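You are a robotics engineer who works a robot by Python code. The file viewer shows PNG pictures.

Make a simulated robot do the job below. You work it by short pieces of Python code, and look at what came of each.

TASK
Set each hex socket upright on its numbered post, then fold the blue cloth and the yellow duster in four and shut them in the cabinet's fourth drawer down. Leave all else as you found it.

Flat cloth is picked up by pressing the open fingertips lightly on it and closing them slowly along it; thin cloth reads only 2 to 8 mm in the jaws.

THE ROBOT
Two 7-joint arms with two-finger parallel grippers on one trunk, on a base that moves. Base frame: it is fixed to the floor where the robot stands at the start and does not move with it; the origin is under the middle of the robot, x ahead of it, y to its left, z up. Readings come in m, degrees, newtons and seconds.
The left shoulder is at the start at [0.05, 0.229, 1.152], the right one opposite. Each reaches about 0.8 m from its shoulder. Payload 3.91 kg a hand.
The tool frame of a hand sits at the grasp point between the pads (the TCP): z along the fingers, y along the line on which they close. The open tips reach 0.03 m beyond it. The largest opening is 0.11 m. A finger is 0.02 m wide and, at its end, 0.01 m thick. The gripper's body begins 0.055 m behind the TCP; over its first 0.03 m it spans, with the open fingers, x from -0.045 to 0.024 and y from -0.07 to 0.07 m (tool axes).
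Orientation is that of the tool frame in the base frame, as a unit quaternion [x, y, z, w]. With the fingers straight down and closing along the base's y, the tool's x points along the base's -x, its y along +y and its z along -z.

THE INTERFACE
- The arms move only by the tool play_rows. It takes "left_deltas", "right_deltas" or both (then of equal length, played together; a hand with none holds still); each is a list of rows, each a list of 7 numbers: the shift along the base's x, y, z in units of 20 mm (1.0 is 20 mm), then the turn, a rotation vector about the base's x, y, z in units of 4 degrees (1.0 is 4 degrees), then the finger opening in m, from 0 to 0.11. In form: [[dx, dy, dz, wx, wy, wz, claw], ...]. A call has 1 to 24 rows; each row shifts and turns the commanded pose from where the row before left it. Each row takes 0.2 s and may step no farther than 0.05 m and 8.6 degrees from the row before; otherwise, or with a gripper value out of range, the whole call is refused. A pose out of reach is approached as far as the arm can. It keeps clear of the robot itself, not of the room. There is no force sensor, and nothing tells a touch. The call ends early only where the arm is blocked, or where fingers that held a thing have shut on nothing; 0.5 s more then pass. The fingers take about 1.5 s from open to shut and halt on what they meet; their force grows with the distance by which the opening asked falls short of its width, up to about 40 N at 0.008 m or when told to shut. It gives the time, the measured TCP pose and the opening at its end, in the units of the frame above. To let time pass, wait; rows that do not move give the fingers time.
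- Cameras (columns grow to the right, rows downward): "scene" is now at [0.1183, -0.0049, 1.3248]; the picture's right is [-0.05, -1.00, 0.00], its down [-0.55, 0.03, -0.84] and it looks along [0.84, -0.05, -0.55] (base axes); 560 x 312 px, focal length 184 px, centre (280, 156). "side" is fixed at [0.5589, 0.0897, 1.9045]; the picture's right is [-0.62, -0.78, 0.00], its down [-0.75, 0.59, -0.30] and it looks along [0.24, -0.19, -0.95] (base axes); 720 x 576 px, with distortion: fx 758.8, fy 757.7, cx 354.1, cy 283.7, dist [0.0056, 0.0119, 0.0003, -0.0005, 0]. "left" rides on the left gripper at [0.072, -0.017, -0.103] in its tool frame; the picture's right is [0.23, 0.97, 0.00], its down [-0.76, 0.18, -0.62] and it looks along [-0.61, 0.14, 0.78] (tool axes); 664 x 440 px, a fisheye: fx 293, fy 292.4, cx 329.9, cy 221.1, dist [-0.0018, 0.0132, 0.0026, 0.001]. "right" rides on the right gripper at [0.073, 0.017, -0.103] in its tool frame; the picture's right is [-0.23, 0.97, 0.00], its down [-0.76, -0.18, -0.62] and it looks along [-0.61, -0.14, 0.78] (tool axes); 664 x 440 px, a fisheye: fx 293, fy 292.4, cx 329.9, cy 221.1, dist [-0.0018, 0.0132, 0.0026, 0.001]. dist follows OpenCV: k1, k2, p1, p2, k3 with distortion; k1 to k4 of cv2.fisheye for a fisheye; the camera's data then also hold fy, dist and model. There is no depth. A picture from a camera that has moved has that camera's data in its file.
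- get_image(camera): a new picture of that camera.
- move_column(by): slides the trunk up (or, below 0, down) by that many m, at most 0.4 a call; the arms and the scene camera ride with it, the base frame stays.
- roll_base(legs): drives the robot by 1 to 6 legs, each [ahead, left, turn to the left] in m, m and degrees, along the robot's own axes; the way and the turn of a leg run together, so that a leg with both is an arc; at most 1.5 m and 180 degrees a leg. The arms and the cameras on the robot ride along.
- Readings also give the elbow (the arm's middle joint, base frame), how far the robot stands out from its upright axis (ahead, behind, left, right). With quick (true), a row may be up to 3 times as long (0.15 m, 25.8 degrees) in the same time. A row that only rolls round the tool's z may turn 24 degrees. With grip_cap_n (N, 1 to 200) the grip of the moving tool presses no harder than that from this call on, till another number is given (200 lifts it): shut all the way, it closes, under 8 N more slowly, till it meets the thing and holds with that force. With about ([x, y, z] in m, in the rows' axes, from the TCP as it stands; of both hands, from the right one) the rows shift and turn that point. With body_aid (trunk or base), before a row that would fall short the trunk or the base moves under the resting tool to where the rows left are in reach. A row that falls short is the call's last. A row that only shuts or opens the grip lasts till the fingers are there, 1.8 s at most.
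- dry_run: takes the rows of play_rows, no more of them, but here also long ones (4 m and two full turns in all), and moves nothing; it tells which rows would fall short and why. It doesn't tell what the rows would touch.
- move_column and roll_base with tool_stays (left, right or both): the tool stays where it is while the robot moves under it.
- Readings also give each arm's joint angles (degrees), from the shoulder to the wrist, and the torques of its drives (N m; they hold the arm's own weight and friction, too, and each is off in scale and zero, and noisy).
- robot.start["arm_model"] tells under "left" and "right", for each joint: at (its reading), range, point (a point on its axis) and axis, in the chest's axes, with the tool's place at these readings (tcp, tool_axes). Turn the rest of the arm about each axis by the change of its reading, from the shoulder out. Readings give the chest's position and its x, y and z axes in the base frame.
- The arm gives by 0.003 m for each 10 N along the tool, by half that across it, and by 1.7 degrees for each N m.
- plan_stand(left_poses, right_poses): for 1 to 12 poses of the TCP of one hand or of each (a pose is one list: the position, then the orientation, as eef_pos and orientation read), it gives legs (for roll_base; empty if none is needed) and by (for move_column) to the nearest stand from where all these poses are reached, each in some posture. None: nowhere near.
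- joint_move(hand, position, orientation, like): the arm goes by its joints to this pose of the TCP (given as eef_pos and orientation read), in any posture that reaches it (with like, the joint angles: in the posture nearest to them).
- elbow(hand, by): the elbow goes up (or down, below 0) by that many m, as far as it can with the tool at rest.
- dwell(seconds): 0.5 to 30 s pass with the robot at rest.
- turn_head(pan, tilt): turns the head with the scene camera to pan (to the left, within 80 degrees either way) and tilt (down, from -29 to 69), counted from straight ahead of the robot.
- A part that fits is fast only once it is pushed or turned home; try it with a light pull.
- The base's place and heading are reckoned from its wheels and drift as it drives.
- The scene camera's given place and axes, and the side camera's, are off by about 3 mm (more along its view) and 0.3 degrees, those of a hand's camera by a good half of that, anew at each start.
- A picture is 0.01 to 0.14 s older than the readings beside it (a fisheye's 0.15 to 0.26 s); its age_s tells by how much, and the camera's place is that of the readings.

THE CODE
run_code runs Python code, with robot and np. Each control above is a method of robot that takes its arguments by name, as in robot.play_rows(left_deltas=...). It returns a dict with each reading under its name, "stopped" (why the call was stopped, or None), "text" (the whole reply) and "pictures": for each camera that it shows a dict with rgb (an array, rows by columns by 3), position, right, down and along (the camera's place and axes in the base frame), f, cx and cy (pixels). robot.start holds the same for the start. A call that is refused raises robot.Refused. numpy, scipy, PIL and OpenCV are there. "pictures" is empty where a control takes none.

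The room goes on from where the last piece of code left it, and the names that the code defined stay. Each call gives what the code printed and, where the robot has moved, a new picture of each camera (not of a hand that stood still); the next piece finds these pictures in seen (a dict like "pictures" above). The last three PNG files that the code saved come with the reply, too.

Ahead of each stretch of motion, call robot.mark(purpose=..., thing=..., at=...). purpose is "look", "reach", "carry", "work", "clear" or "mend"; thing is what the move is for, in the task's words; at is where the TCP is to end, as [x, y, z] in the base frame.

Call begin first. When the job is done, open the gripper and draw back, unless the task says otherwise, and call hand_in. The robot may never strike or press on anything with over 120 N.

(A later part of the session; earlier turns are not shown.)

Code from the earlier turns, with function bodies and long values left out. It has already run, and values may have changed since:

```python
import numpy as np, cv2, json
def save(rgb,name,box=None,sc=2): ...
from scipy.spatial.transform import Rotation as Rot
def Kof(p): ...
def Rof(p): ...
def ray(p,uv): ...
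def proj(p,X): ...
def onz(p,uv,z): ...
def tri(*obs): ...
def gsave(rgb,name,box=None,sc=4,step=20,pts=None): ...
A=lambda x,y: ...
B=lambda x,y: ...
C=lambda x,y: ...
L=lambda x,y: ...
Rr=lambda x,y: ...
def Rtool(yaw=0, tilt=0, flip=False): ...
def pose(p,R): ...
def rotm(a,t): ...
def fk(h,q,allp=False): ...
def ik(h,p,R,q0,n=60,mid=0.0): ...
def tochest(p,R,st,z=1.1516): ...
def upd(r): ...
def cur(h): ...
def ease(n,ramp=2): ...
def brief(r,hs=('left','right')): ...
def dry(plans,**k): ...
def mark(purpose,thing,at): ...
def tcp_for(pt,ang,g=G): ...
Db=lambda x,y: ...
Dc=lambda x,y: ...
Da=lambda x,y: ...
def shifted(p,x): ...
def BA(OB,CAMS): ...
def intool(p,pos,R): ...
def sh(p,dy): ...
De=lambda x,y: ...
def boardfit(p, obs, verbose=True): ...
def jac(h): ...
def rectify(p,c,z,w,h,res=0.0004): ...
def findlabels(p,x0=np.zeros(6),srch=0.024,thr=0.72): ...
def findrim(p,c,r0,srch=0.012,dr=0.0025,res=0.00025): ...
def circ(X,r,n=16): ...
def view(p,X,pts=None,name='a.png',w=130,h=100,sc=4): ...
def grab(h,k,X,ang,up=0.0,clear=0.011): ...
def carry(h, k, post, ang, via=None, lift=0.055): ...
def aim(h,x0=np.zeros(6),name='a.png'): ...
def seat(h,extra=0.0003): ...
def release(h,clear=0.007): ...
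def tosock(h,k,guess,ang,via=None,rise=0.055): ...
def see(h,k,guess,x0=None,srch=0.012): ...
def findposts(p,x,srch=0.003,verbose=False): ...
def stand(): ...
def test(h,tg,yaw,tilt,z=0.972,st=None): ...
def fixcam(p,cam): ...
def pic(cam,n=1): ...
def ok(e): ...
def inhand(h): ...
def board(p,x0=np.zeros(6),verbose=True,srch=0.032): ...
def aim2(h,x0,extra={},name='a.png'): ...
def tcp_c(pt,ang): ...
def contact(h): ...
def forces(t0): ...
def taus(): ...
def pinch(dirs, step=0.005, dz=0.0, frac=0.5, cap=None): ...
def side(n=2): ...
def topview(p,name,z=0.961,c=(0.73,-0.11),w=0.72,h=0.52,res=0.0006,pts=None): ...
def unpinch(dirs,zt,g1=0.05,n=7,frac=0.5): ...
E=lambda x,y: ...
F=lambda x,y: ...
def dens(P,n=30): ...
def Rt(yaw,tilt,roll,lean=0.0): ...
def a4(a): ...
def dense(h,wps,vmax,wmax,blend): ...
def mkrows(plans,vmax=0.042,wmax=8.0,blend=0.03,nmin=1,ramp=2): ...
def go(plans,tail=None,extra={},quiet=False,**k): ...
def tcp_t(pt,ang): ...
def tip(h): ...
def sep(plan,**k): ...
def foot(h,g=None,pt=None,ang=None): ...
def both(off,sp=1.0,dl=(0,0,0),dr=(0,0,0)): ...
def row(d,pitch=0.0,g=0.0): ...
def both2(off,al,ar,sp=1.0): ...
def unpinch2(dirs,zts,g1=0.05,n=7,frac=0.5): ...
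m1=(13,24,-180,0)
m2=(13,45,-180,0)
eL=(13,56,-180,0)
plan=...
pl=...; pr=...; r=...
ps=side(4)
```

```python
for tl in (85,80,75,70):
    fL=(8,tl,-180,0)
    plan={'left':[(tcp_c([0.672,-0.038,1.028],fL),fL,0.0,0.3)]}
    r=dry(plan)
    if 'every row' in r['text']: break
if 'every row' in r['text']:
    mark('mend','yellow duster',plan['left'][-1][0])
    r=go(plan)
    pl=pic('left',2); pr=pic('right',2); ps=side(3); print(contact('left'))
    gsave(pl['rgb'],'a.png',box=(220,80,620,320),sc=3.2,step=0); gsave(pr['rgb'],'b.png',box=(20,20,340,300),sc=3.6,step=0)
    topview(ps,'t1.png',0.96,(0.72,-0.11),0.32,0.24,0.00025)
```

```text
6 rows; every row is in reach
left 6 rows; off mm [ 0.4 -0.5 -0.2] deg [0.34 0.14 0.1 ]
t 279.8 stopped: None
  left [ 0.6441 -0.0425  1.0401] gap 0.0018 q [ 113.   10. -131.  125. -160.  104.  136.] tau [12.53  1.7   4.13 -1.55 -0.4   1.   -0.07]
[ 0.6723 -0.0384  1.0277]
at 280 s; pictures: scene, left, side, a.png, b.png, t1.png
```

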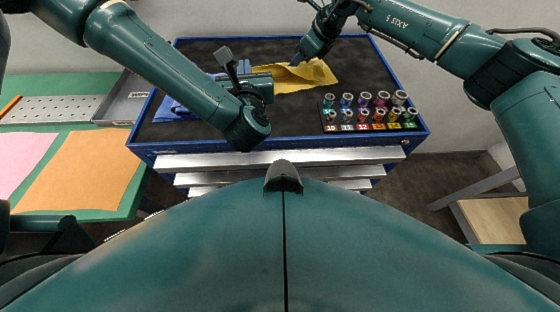

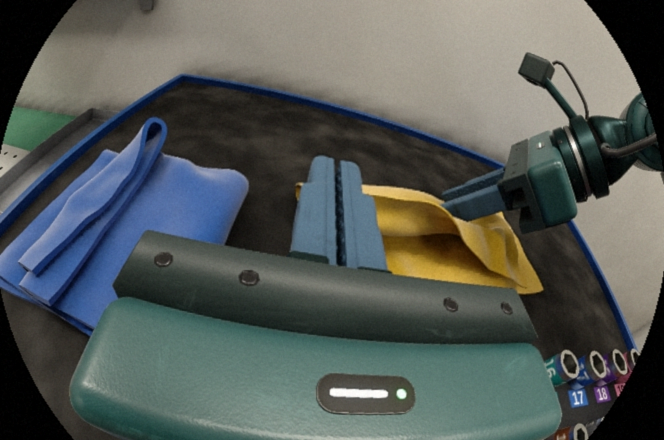

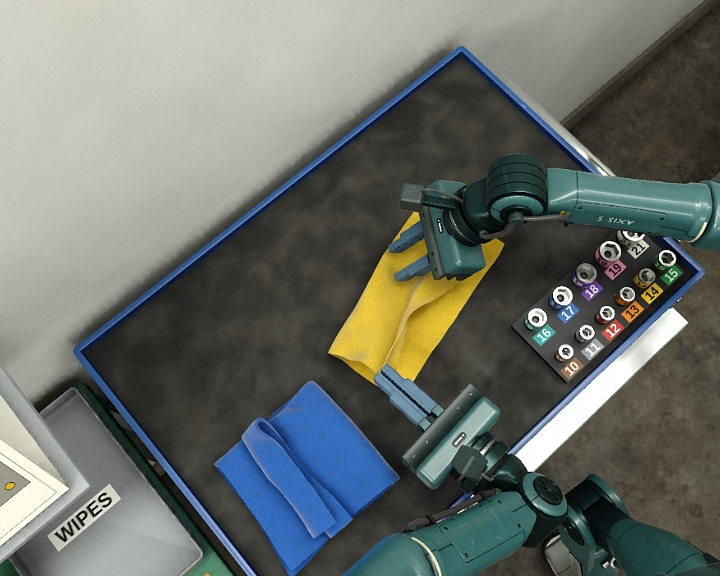

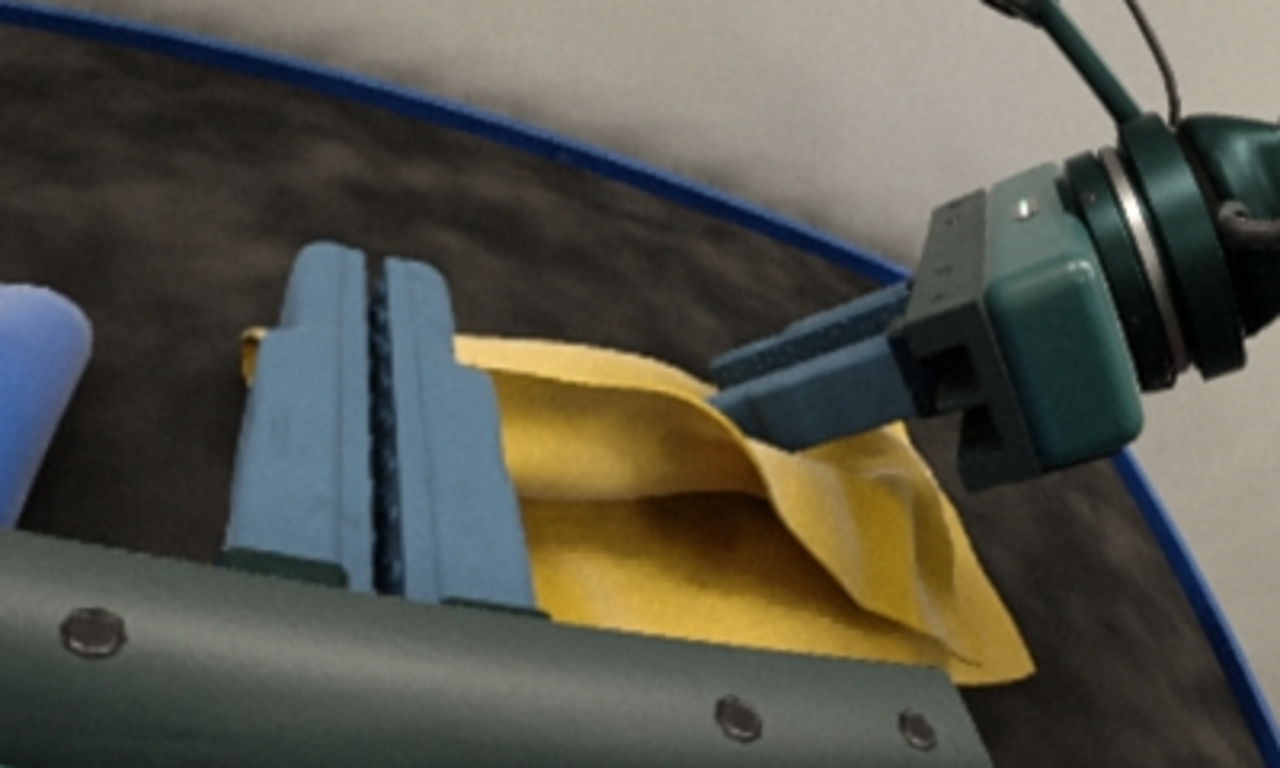

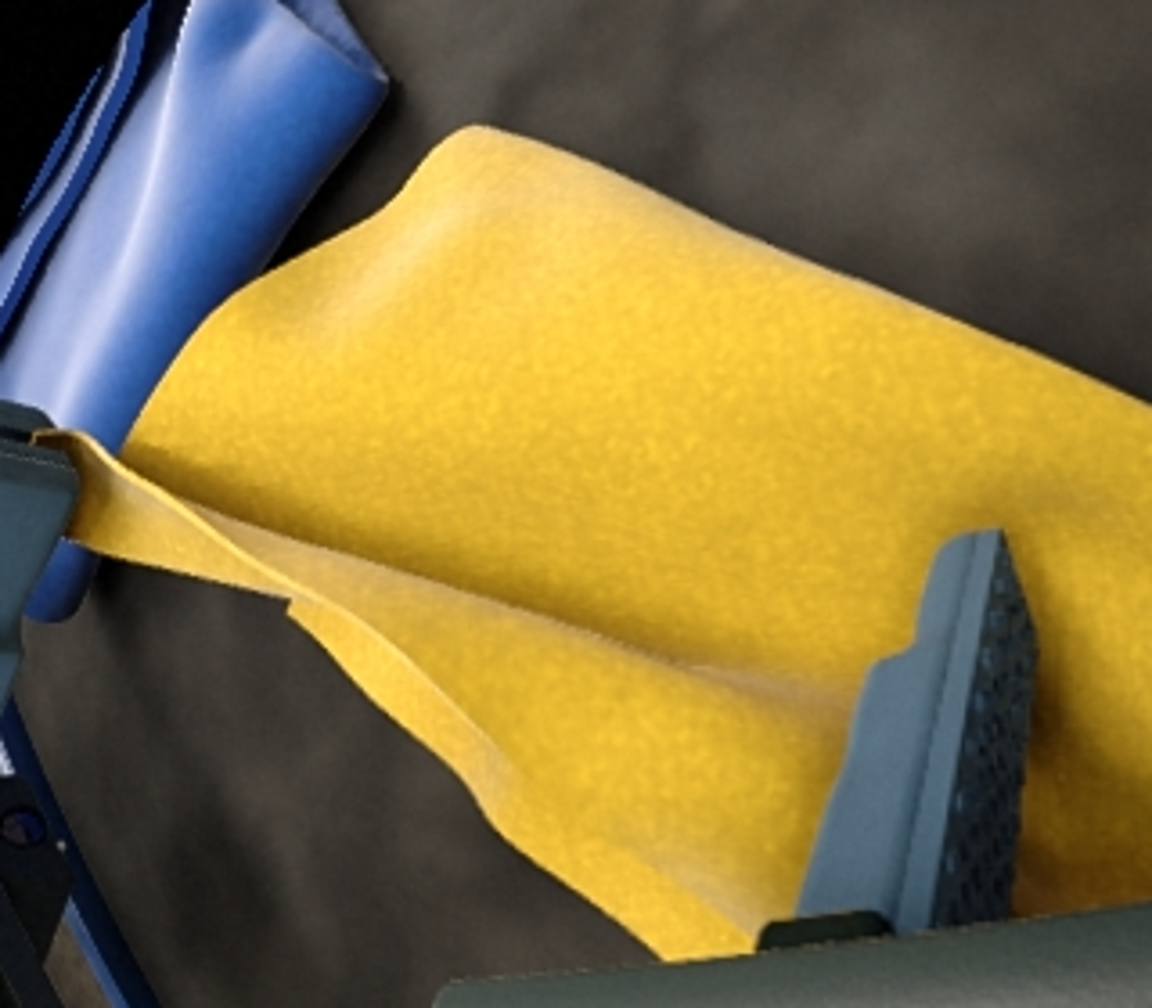

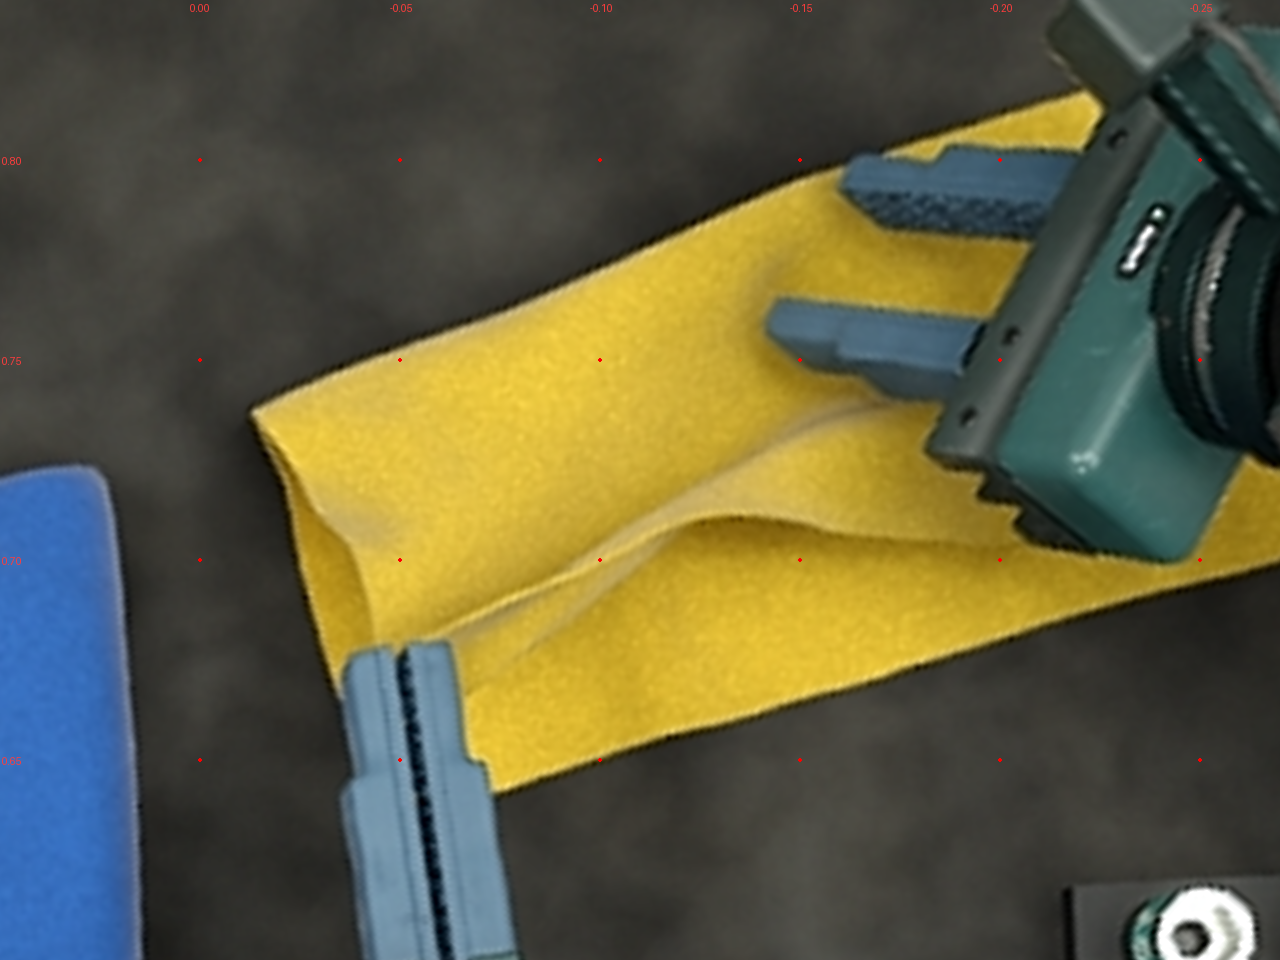

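```python
BOX=np.array([[x,y,z] for x in (-0.024,0.024) for y in (-0.07,0.07) for z in (-0.055,-0.115)]+[[-0.045,y,z] for y in (-0.025,0.025) for z in (-0.055,-0.085)])
def sweep(plan,h,**k):
    rows,fin=mkrows(plan,**k); p,R=cur(h); out=[]
    for r_ in rows[h]:
        p=p+0.02*np.array(r_[:3]); R=Rot.from_rotvec(np.radians(4*np.array(r_[3:6]))).as_matrix()@R; out.append((p.copy(),R.copy(),r_[6]))
    return out
Ws=[((0.72,-0.036,1.058),(0,72,-135,0),0.6),((0.748,-0.036,1.058),(-8,62,-102,0),0.6),((0.70,-0.042,1.035),(-14,52,-90,0),0.5),((0.652,-0.046,0.974),(-16,42,-90,0),0.4)]
plan={'left':[(tcp_t(p,a),a,0.0,s) for p,a,s in Ws]}
r=dry(plan,blend=0.015)
pn=np.array([0.755,-0.155,0.96])
for p,R,g in sweep(plan,'left',blend=0.015):
    t=p+R@[0,0,0.0295]; B=p+BOX@R.T; print(t.round(3),'dpin %.3f'%np.linalg.norm(t-pn),'low',B[B[:,2].argmin()].round(3),'cam',(p+R@[0.072,-0.017,-0.103]).round(3))
```

```text
20 rows; every row is in reach
[ 0.676 -0.038  1.039] dpin 0.162 low [ 0.591 -0.073  1.001] cam [ 0.551 -0.042  1.124]
[ 0.681 -0.038  1.041] dpin 0.160 low [ 0.594 -0.067  1.004] cam [ 0.559 -0.045  1.13 ]
[ 0.688 -0.038  1.044] dpin 0.159 low [ 0.599 -0.059  1.008] cam [ 0.57  -0.051  1.138]
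[ 0.696 -0.037  1.047] dpin 0.158 low [ 0.604 -0.051  1.014] cam [ 0.582 -0.057  1.145]
[ 0.703 -0.037  1.051] dpin 0.158 low [ 0.611 -0.091  1.017] cam [ 0.592 -0.063  1.15 ]
[ 0.711 -0.036  1.054] dpin 0.157 low [ 0.614 -0.082  1.018] cam [ 0.602 -0.068  1.155]
[ 0.717 -0.036  1.056] dpin 0.157 low [ 0.617 -0.072  1.019] cam [ 0.611 -0.074  1.157]
[ 0.724 -0.036  1.057] dpin 0.157 low [ 0.621 -0.061  1.02 ] cam [ 0.618 -0.078  1.157]
[ 0.73  -0.036  1.058] dpin 0.156 low [ 0.624 -0.049  1.022] cam [ 0.624 -0.082  1.157]
[ 0.736 -0.036  1.058] dpin 0.155 low [ 0.628 -0.038  1.025] cam [ 0.629 -0.085  1.154]
[ 0.74  -0.036  1.057] dpin 0.154 low [ 0.632 -0.026  1.027] cam [ 0.632 -0.087  1.152]
[ 0.741 -0.037  1.056] dpin 0.153 low [ 0.633 -0.015  1.031] cam [ 0.632 -0.088  1.148]
[ 0.732 -0.038  1.05 ] dpin 0.150 low [ 0.626 -0.005  1.032] cam [ 0.623 -0.089  1.142]
[ 0.712 -0.04   1.041] dpin 0.146 low [0.609 0.003 1.032] cam [ 0.604 -0.089  1.135]
[ 0.696 -0.042  1.029] dpin 0.145 low [0.595 0.007 1.027] cam [ 0.589 -0.09   1.125]
[ 0.684 -0.043  1.015] dpin 0.143 low [ 0.572 -0.039  1.018] cam [ 0.581 -0.091  1.115]
[ 0.674 -0.044  1.001] dpin 0.144 low [ 0.562 -0.039  1.009] cam [ 0.573 -0.092  1.105]
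[ 0.663 -0.045  0.988] dpin 0.146 low [ 0.551 -0.039  0.999] cam [ 0.566 -0.093  1.094]
[ 0.656 -0.046  0.979] dpin 0.149 low [ 0.544 -0.039  0.993] cam [ 0.561 -0.094  1.087]
[ 0.652 -0.046  0.974] dpin 0.151 low [0.554 0.007 0.99 ] cam [ 0.559 -0.094  1.084]
at 280 s; pictures: scene, side
```

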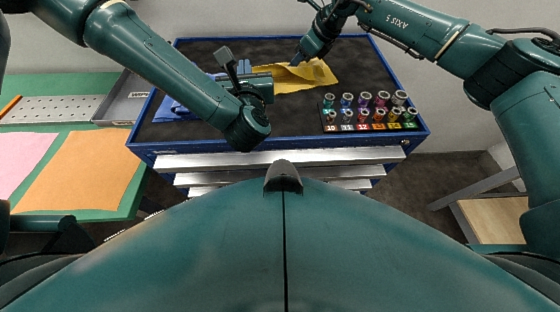

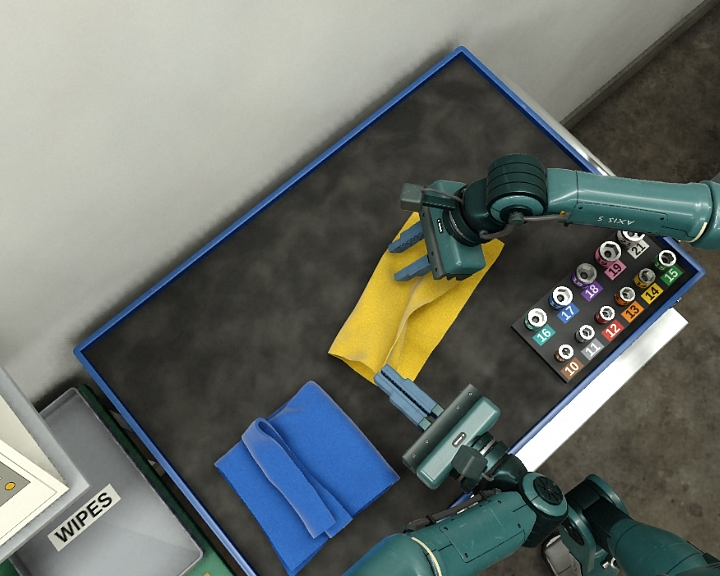

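```python
plan={'left':[(tcp_t(p,a),a,0.0,s) for p,a,s in Ws[:2]]}
mark('mend','yellow duster',plan['left'][-1][0])
r=go(plan,blend=0.015)
pl=pic('left',2); pr=pic('right',2); ps=side(3); print(tip('left'))
gsave(pl['rgb'],'a.png',box=(120,0,560,320),sc=2.8,step=0); gsave(pr['rgb'],'b.png',box=(20,0,340,300),sc=3.4,step=0)
topview(ps,'t1.png',0.96,(0.72,-0.11),0.32,0.24,0.00025)
```

```text
left 13 rows; off mm [-0.1 -0.8  0.6] deg [-0.    0.25  0.23]
t 282.8 stopped: None
  left [ 0.7221 -0.0332  1.0724] gap 0.0014 q [ 128.   24. -133.  114. -142.   52.   34.] tau [13.41  1.46  4.36 -4.03 -0.51  0.52 -0.03]
[ 0.7478 -0.0367  1.0584]
at 283 s; pictures: scene, left, side, a.png, b.png, t1.png
```

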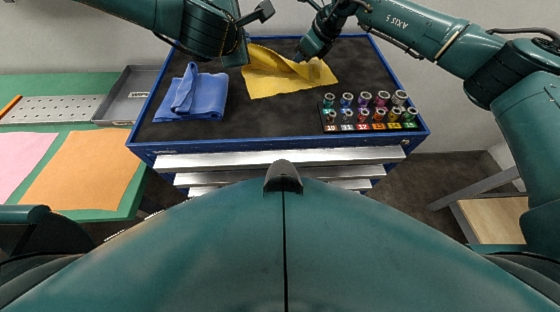

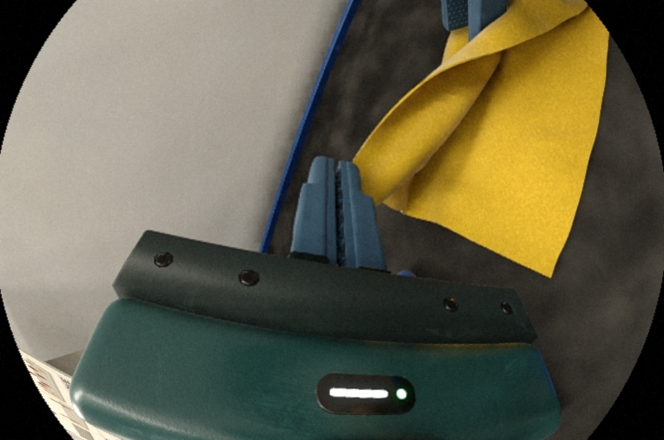

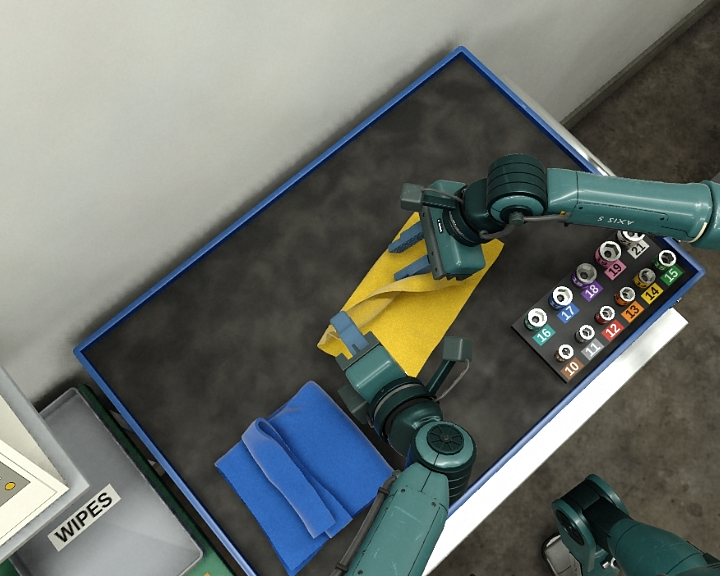

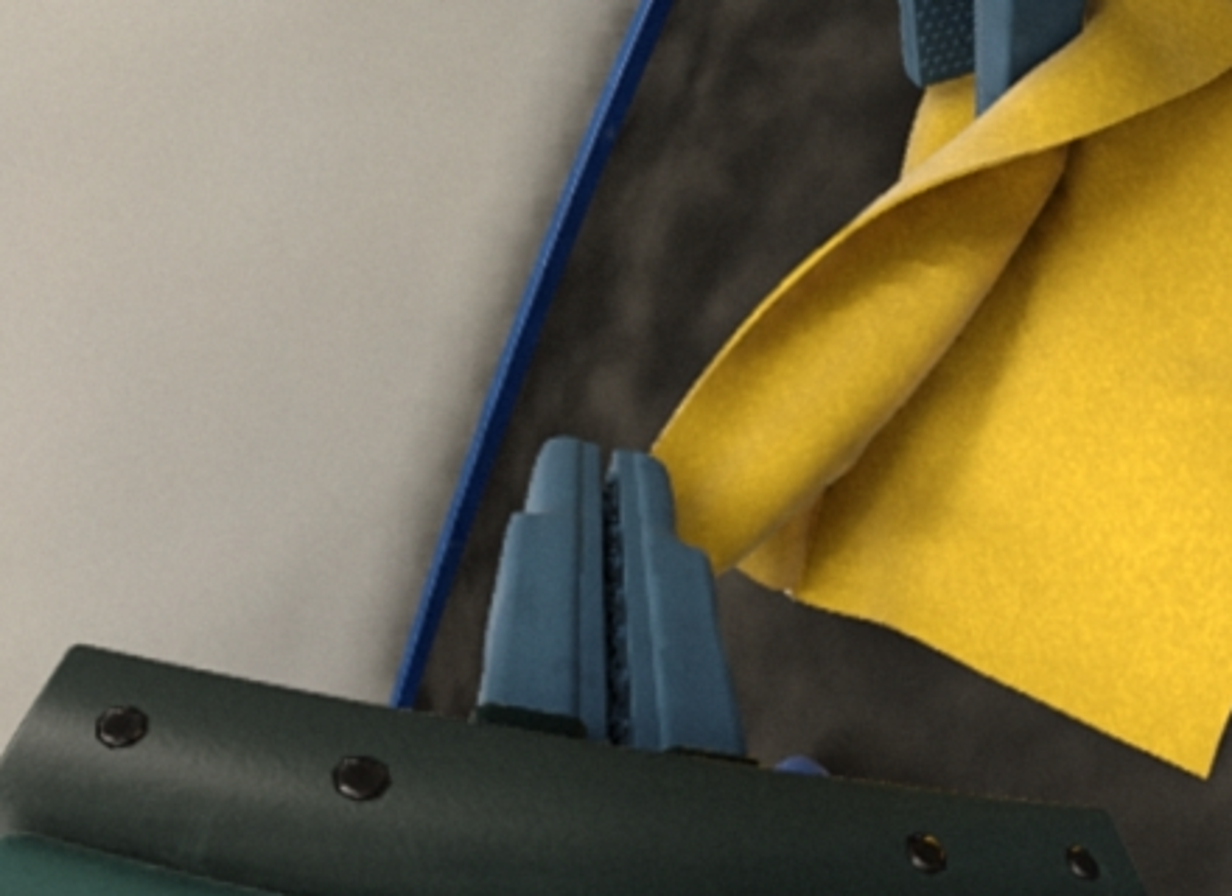

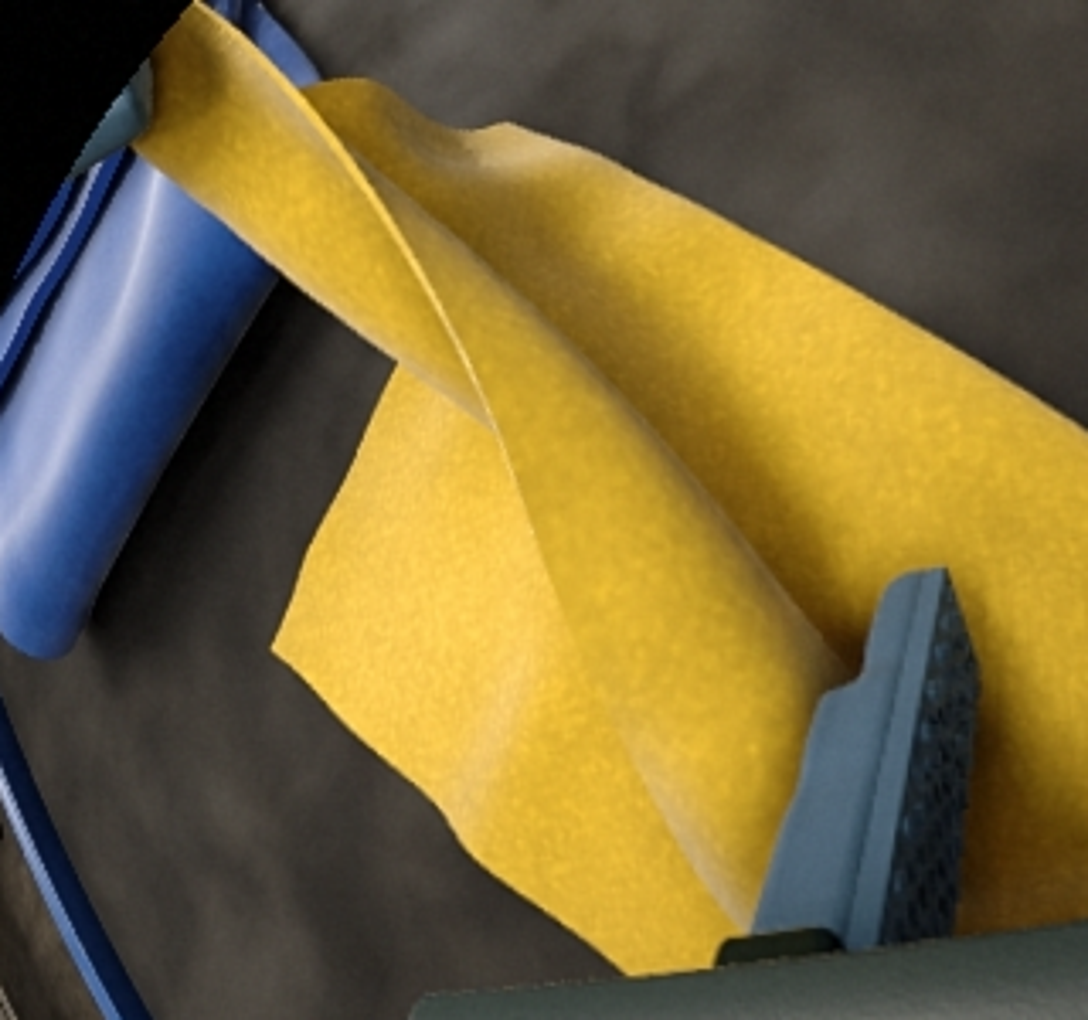

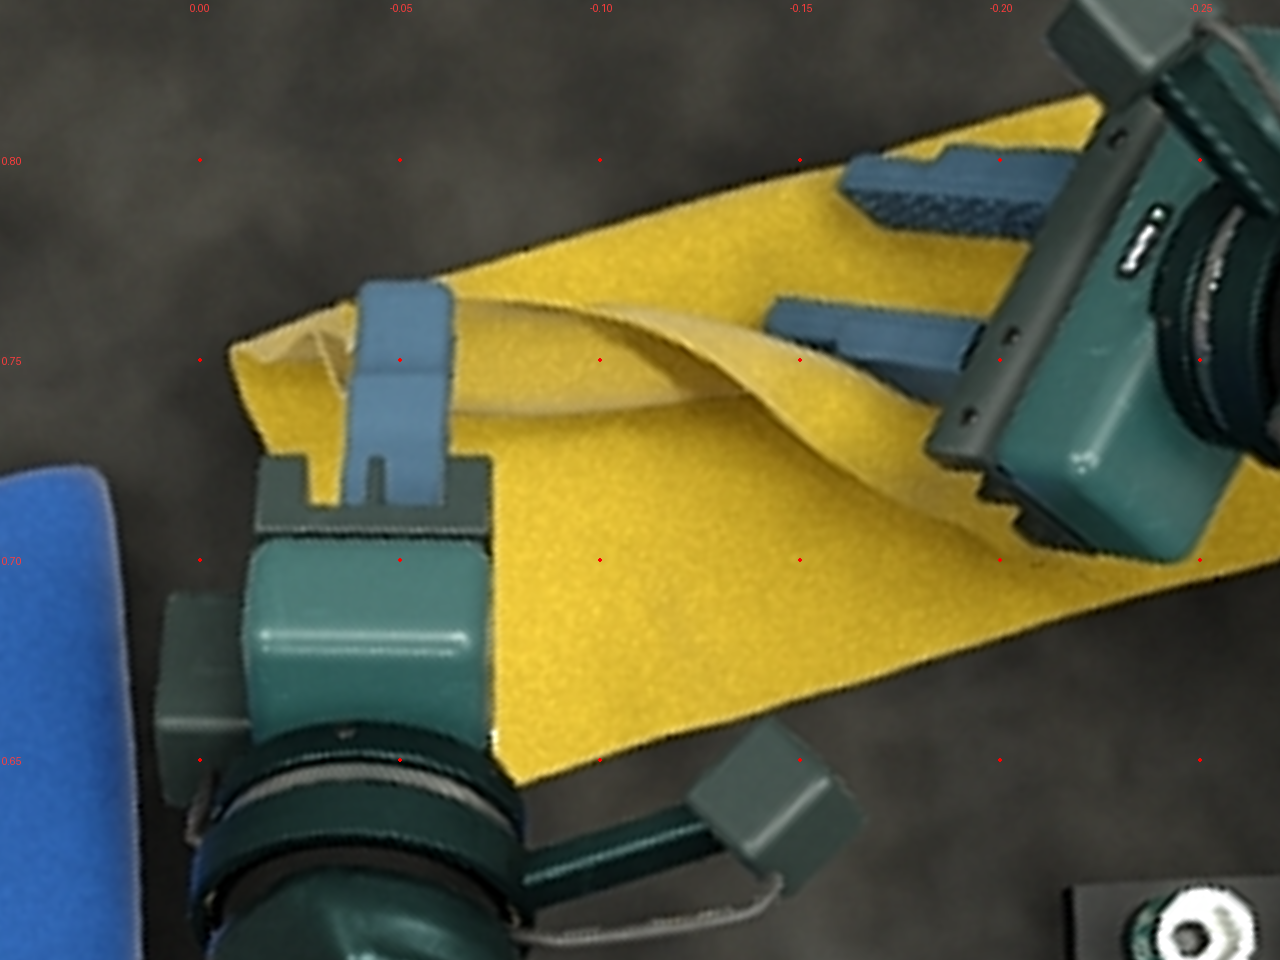

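```python
plan={'left':[(tcp_t(p,a),a,0.0,s) for p,a,s in Ws[2:]]}
mark('mend','yellow duster',plan['left'][-1][0])
r=go(plan,blend=0.015)
pl=pic('left',2); pr=pic('right',2); ps=side(3); print(tip('left'))
gsave(pl['rgb'],'a.png',box=(120,0,560,320),sc=2.8,step=0); gsave(pr['rgb'],'b.png',box=(20,0,340,300),sc=3.4,step=0)
topview(ps,'t1.png',0.96,(0.72,-0.11),0.32,0.24,0.00025)
```

```text
left 9 rows; off mm [-0.4  0.4 -0.3] deg [-0.28 -0.35 -0.2 ]
t 285.0 stopped: None
  left [ 0.6326 -0.0402  0.9956] gap 0.0014 q [ 121.   31. -127.  124. -128.   52.    5.] tau [10.82  0.05  4.54 -1.62 -0.22  0.34  0.06]
[ 0.6517 -0.0458  0.9738]
at 285 s; pictures: scene, left, side, a.png, b.png, t1.png
```

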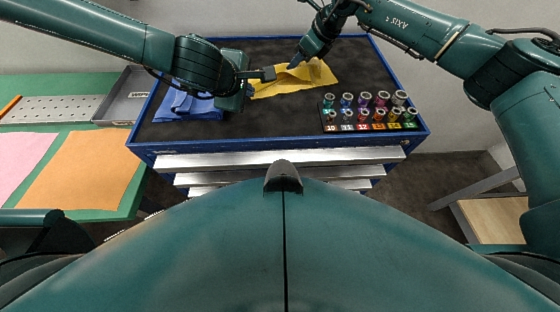

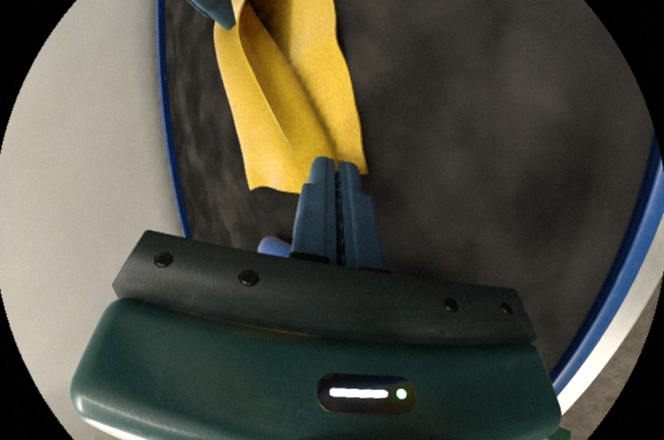

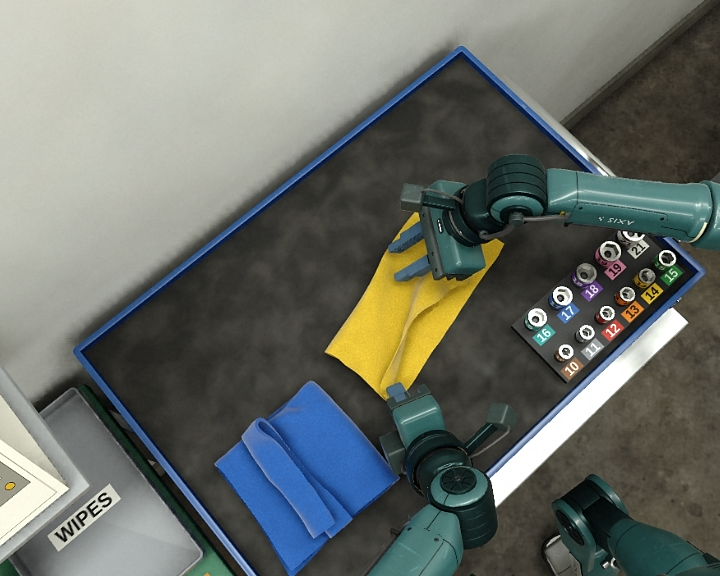

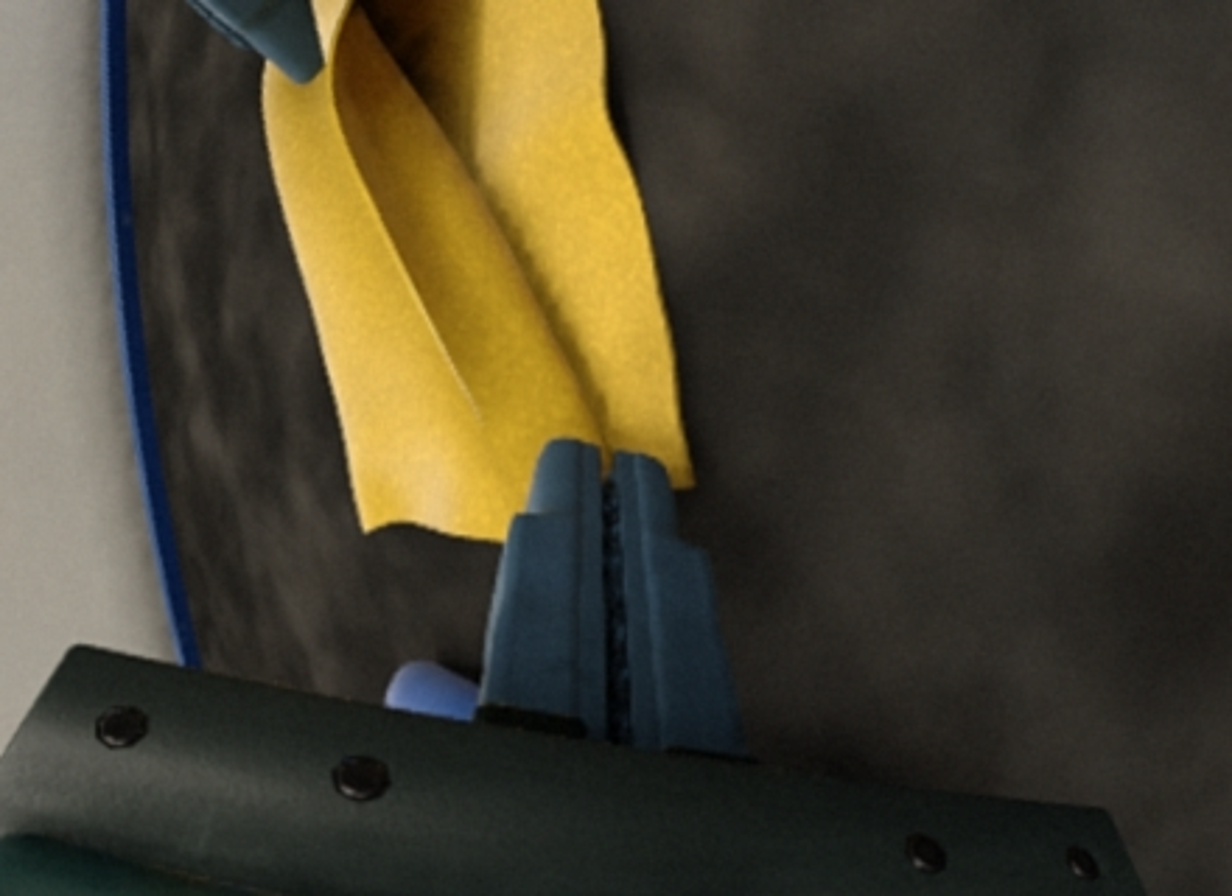

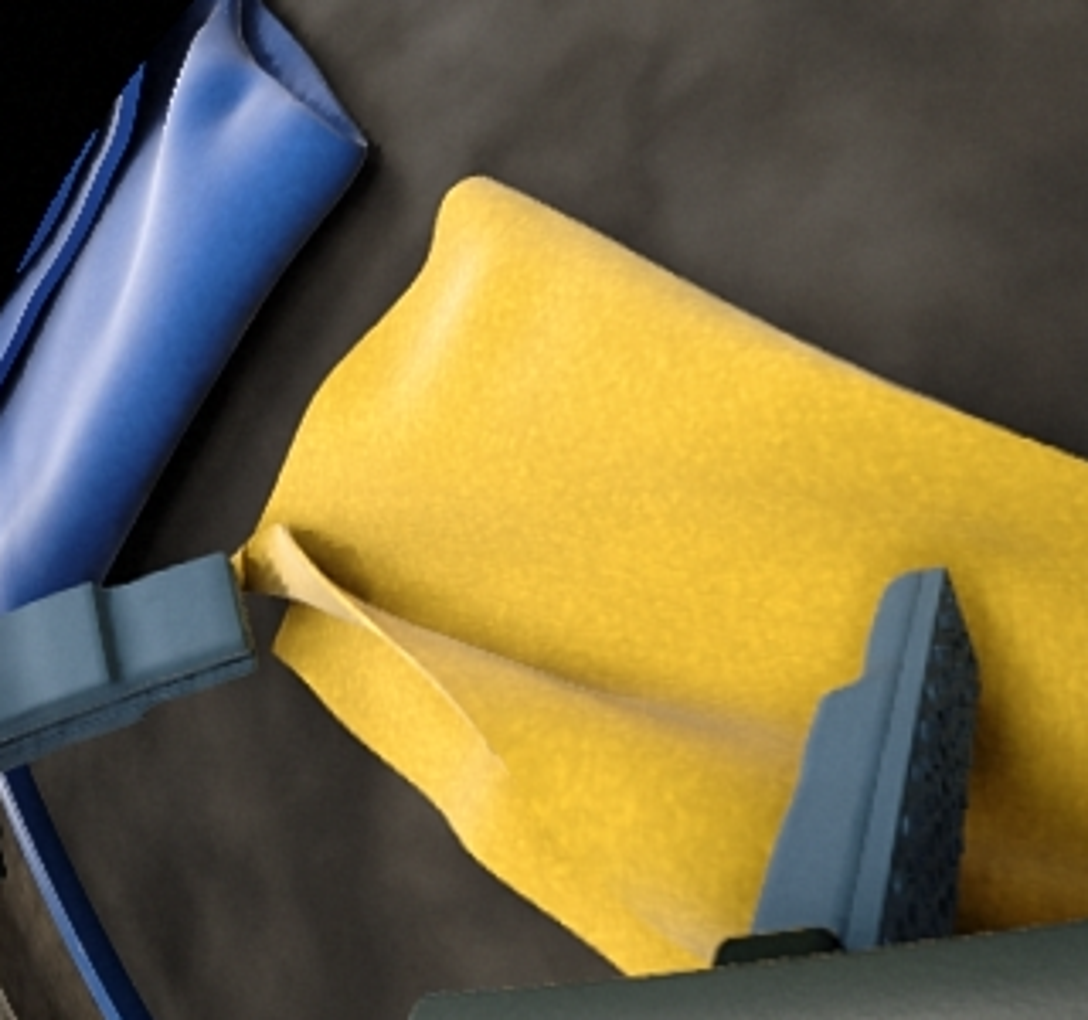

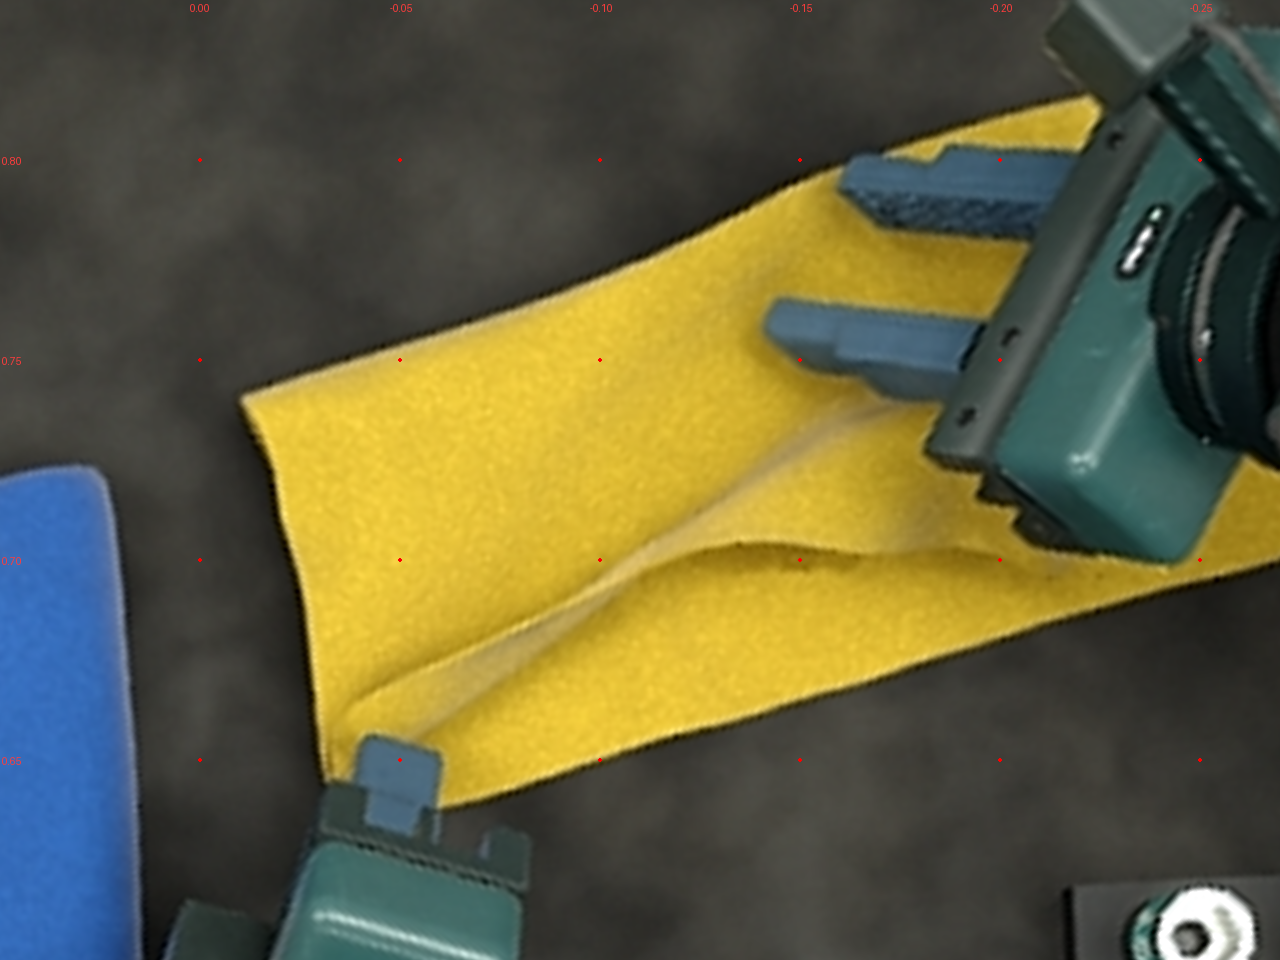

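```python
Ws2=[((0.695,-0.037,1.005),(-8,44,-90,0),0.5),((0.680,-0.039,0.978),(-4,42,-90,0),0.3)]
plan={'left':[(tcp_t(p,a),a,0.0,s) for p,a,s in Ws2]}
r=dry(plan,blend=0.008)
if 'every row' in r['text']:
    mark('mend','yellow duster',plan['left'][-1][0])
    r=go(plan,blend=0.008)
    pl=pic('left',2); pr=pic('right',2); ps=side(3); print(tip('left'))
    gsave(pl['rgb'],'a.png',box=(120,0,560,320),sc=2.8,step=0); gsave(pr['rgb'],'b.png',box=(20,0,340,300),sc=3.4,step=0)
    topview(ps,'t1.png',0.96,(0.72,-0.11),0.32,0.24,0.00025)
```

```text
7 rows; every row is in reach
left 7 rows; off mm [0.1 0.2 0.5] deg [0.05 0.23 0.28]
t 286.9 stopped: None
  left [ 0.6604 -0.0374  1.0004] gap 0.0014 q [ 120.   25. -126.  117. -122.   58.   11.] tau [11.69  1.51  4.51 -2.78 -0.45  0.13 -0.02]
[ 0.68   -0.0387  0.9784]
at 287 s; pictures: scene, left, side, a.png, b.png, t1.png
```

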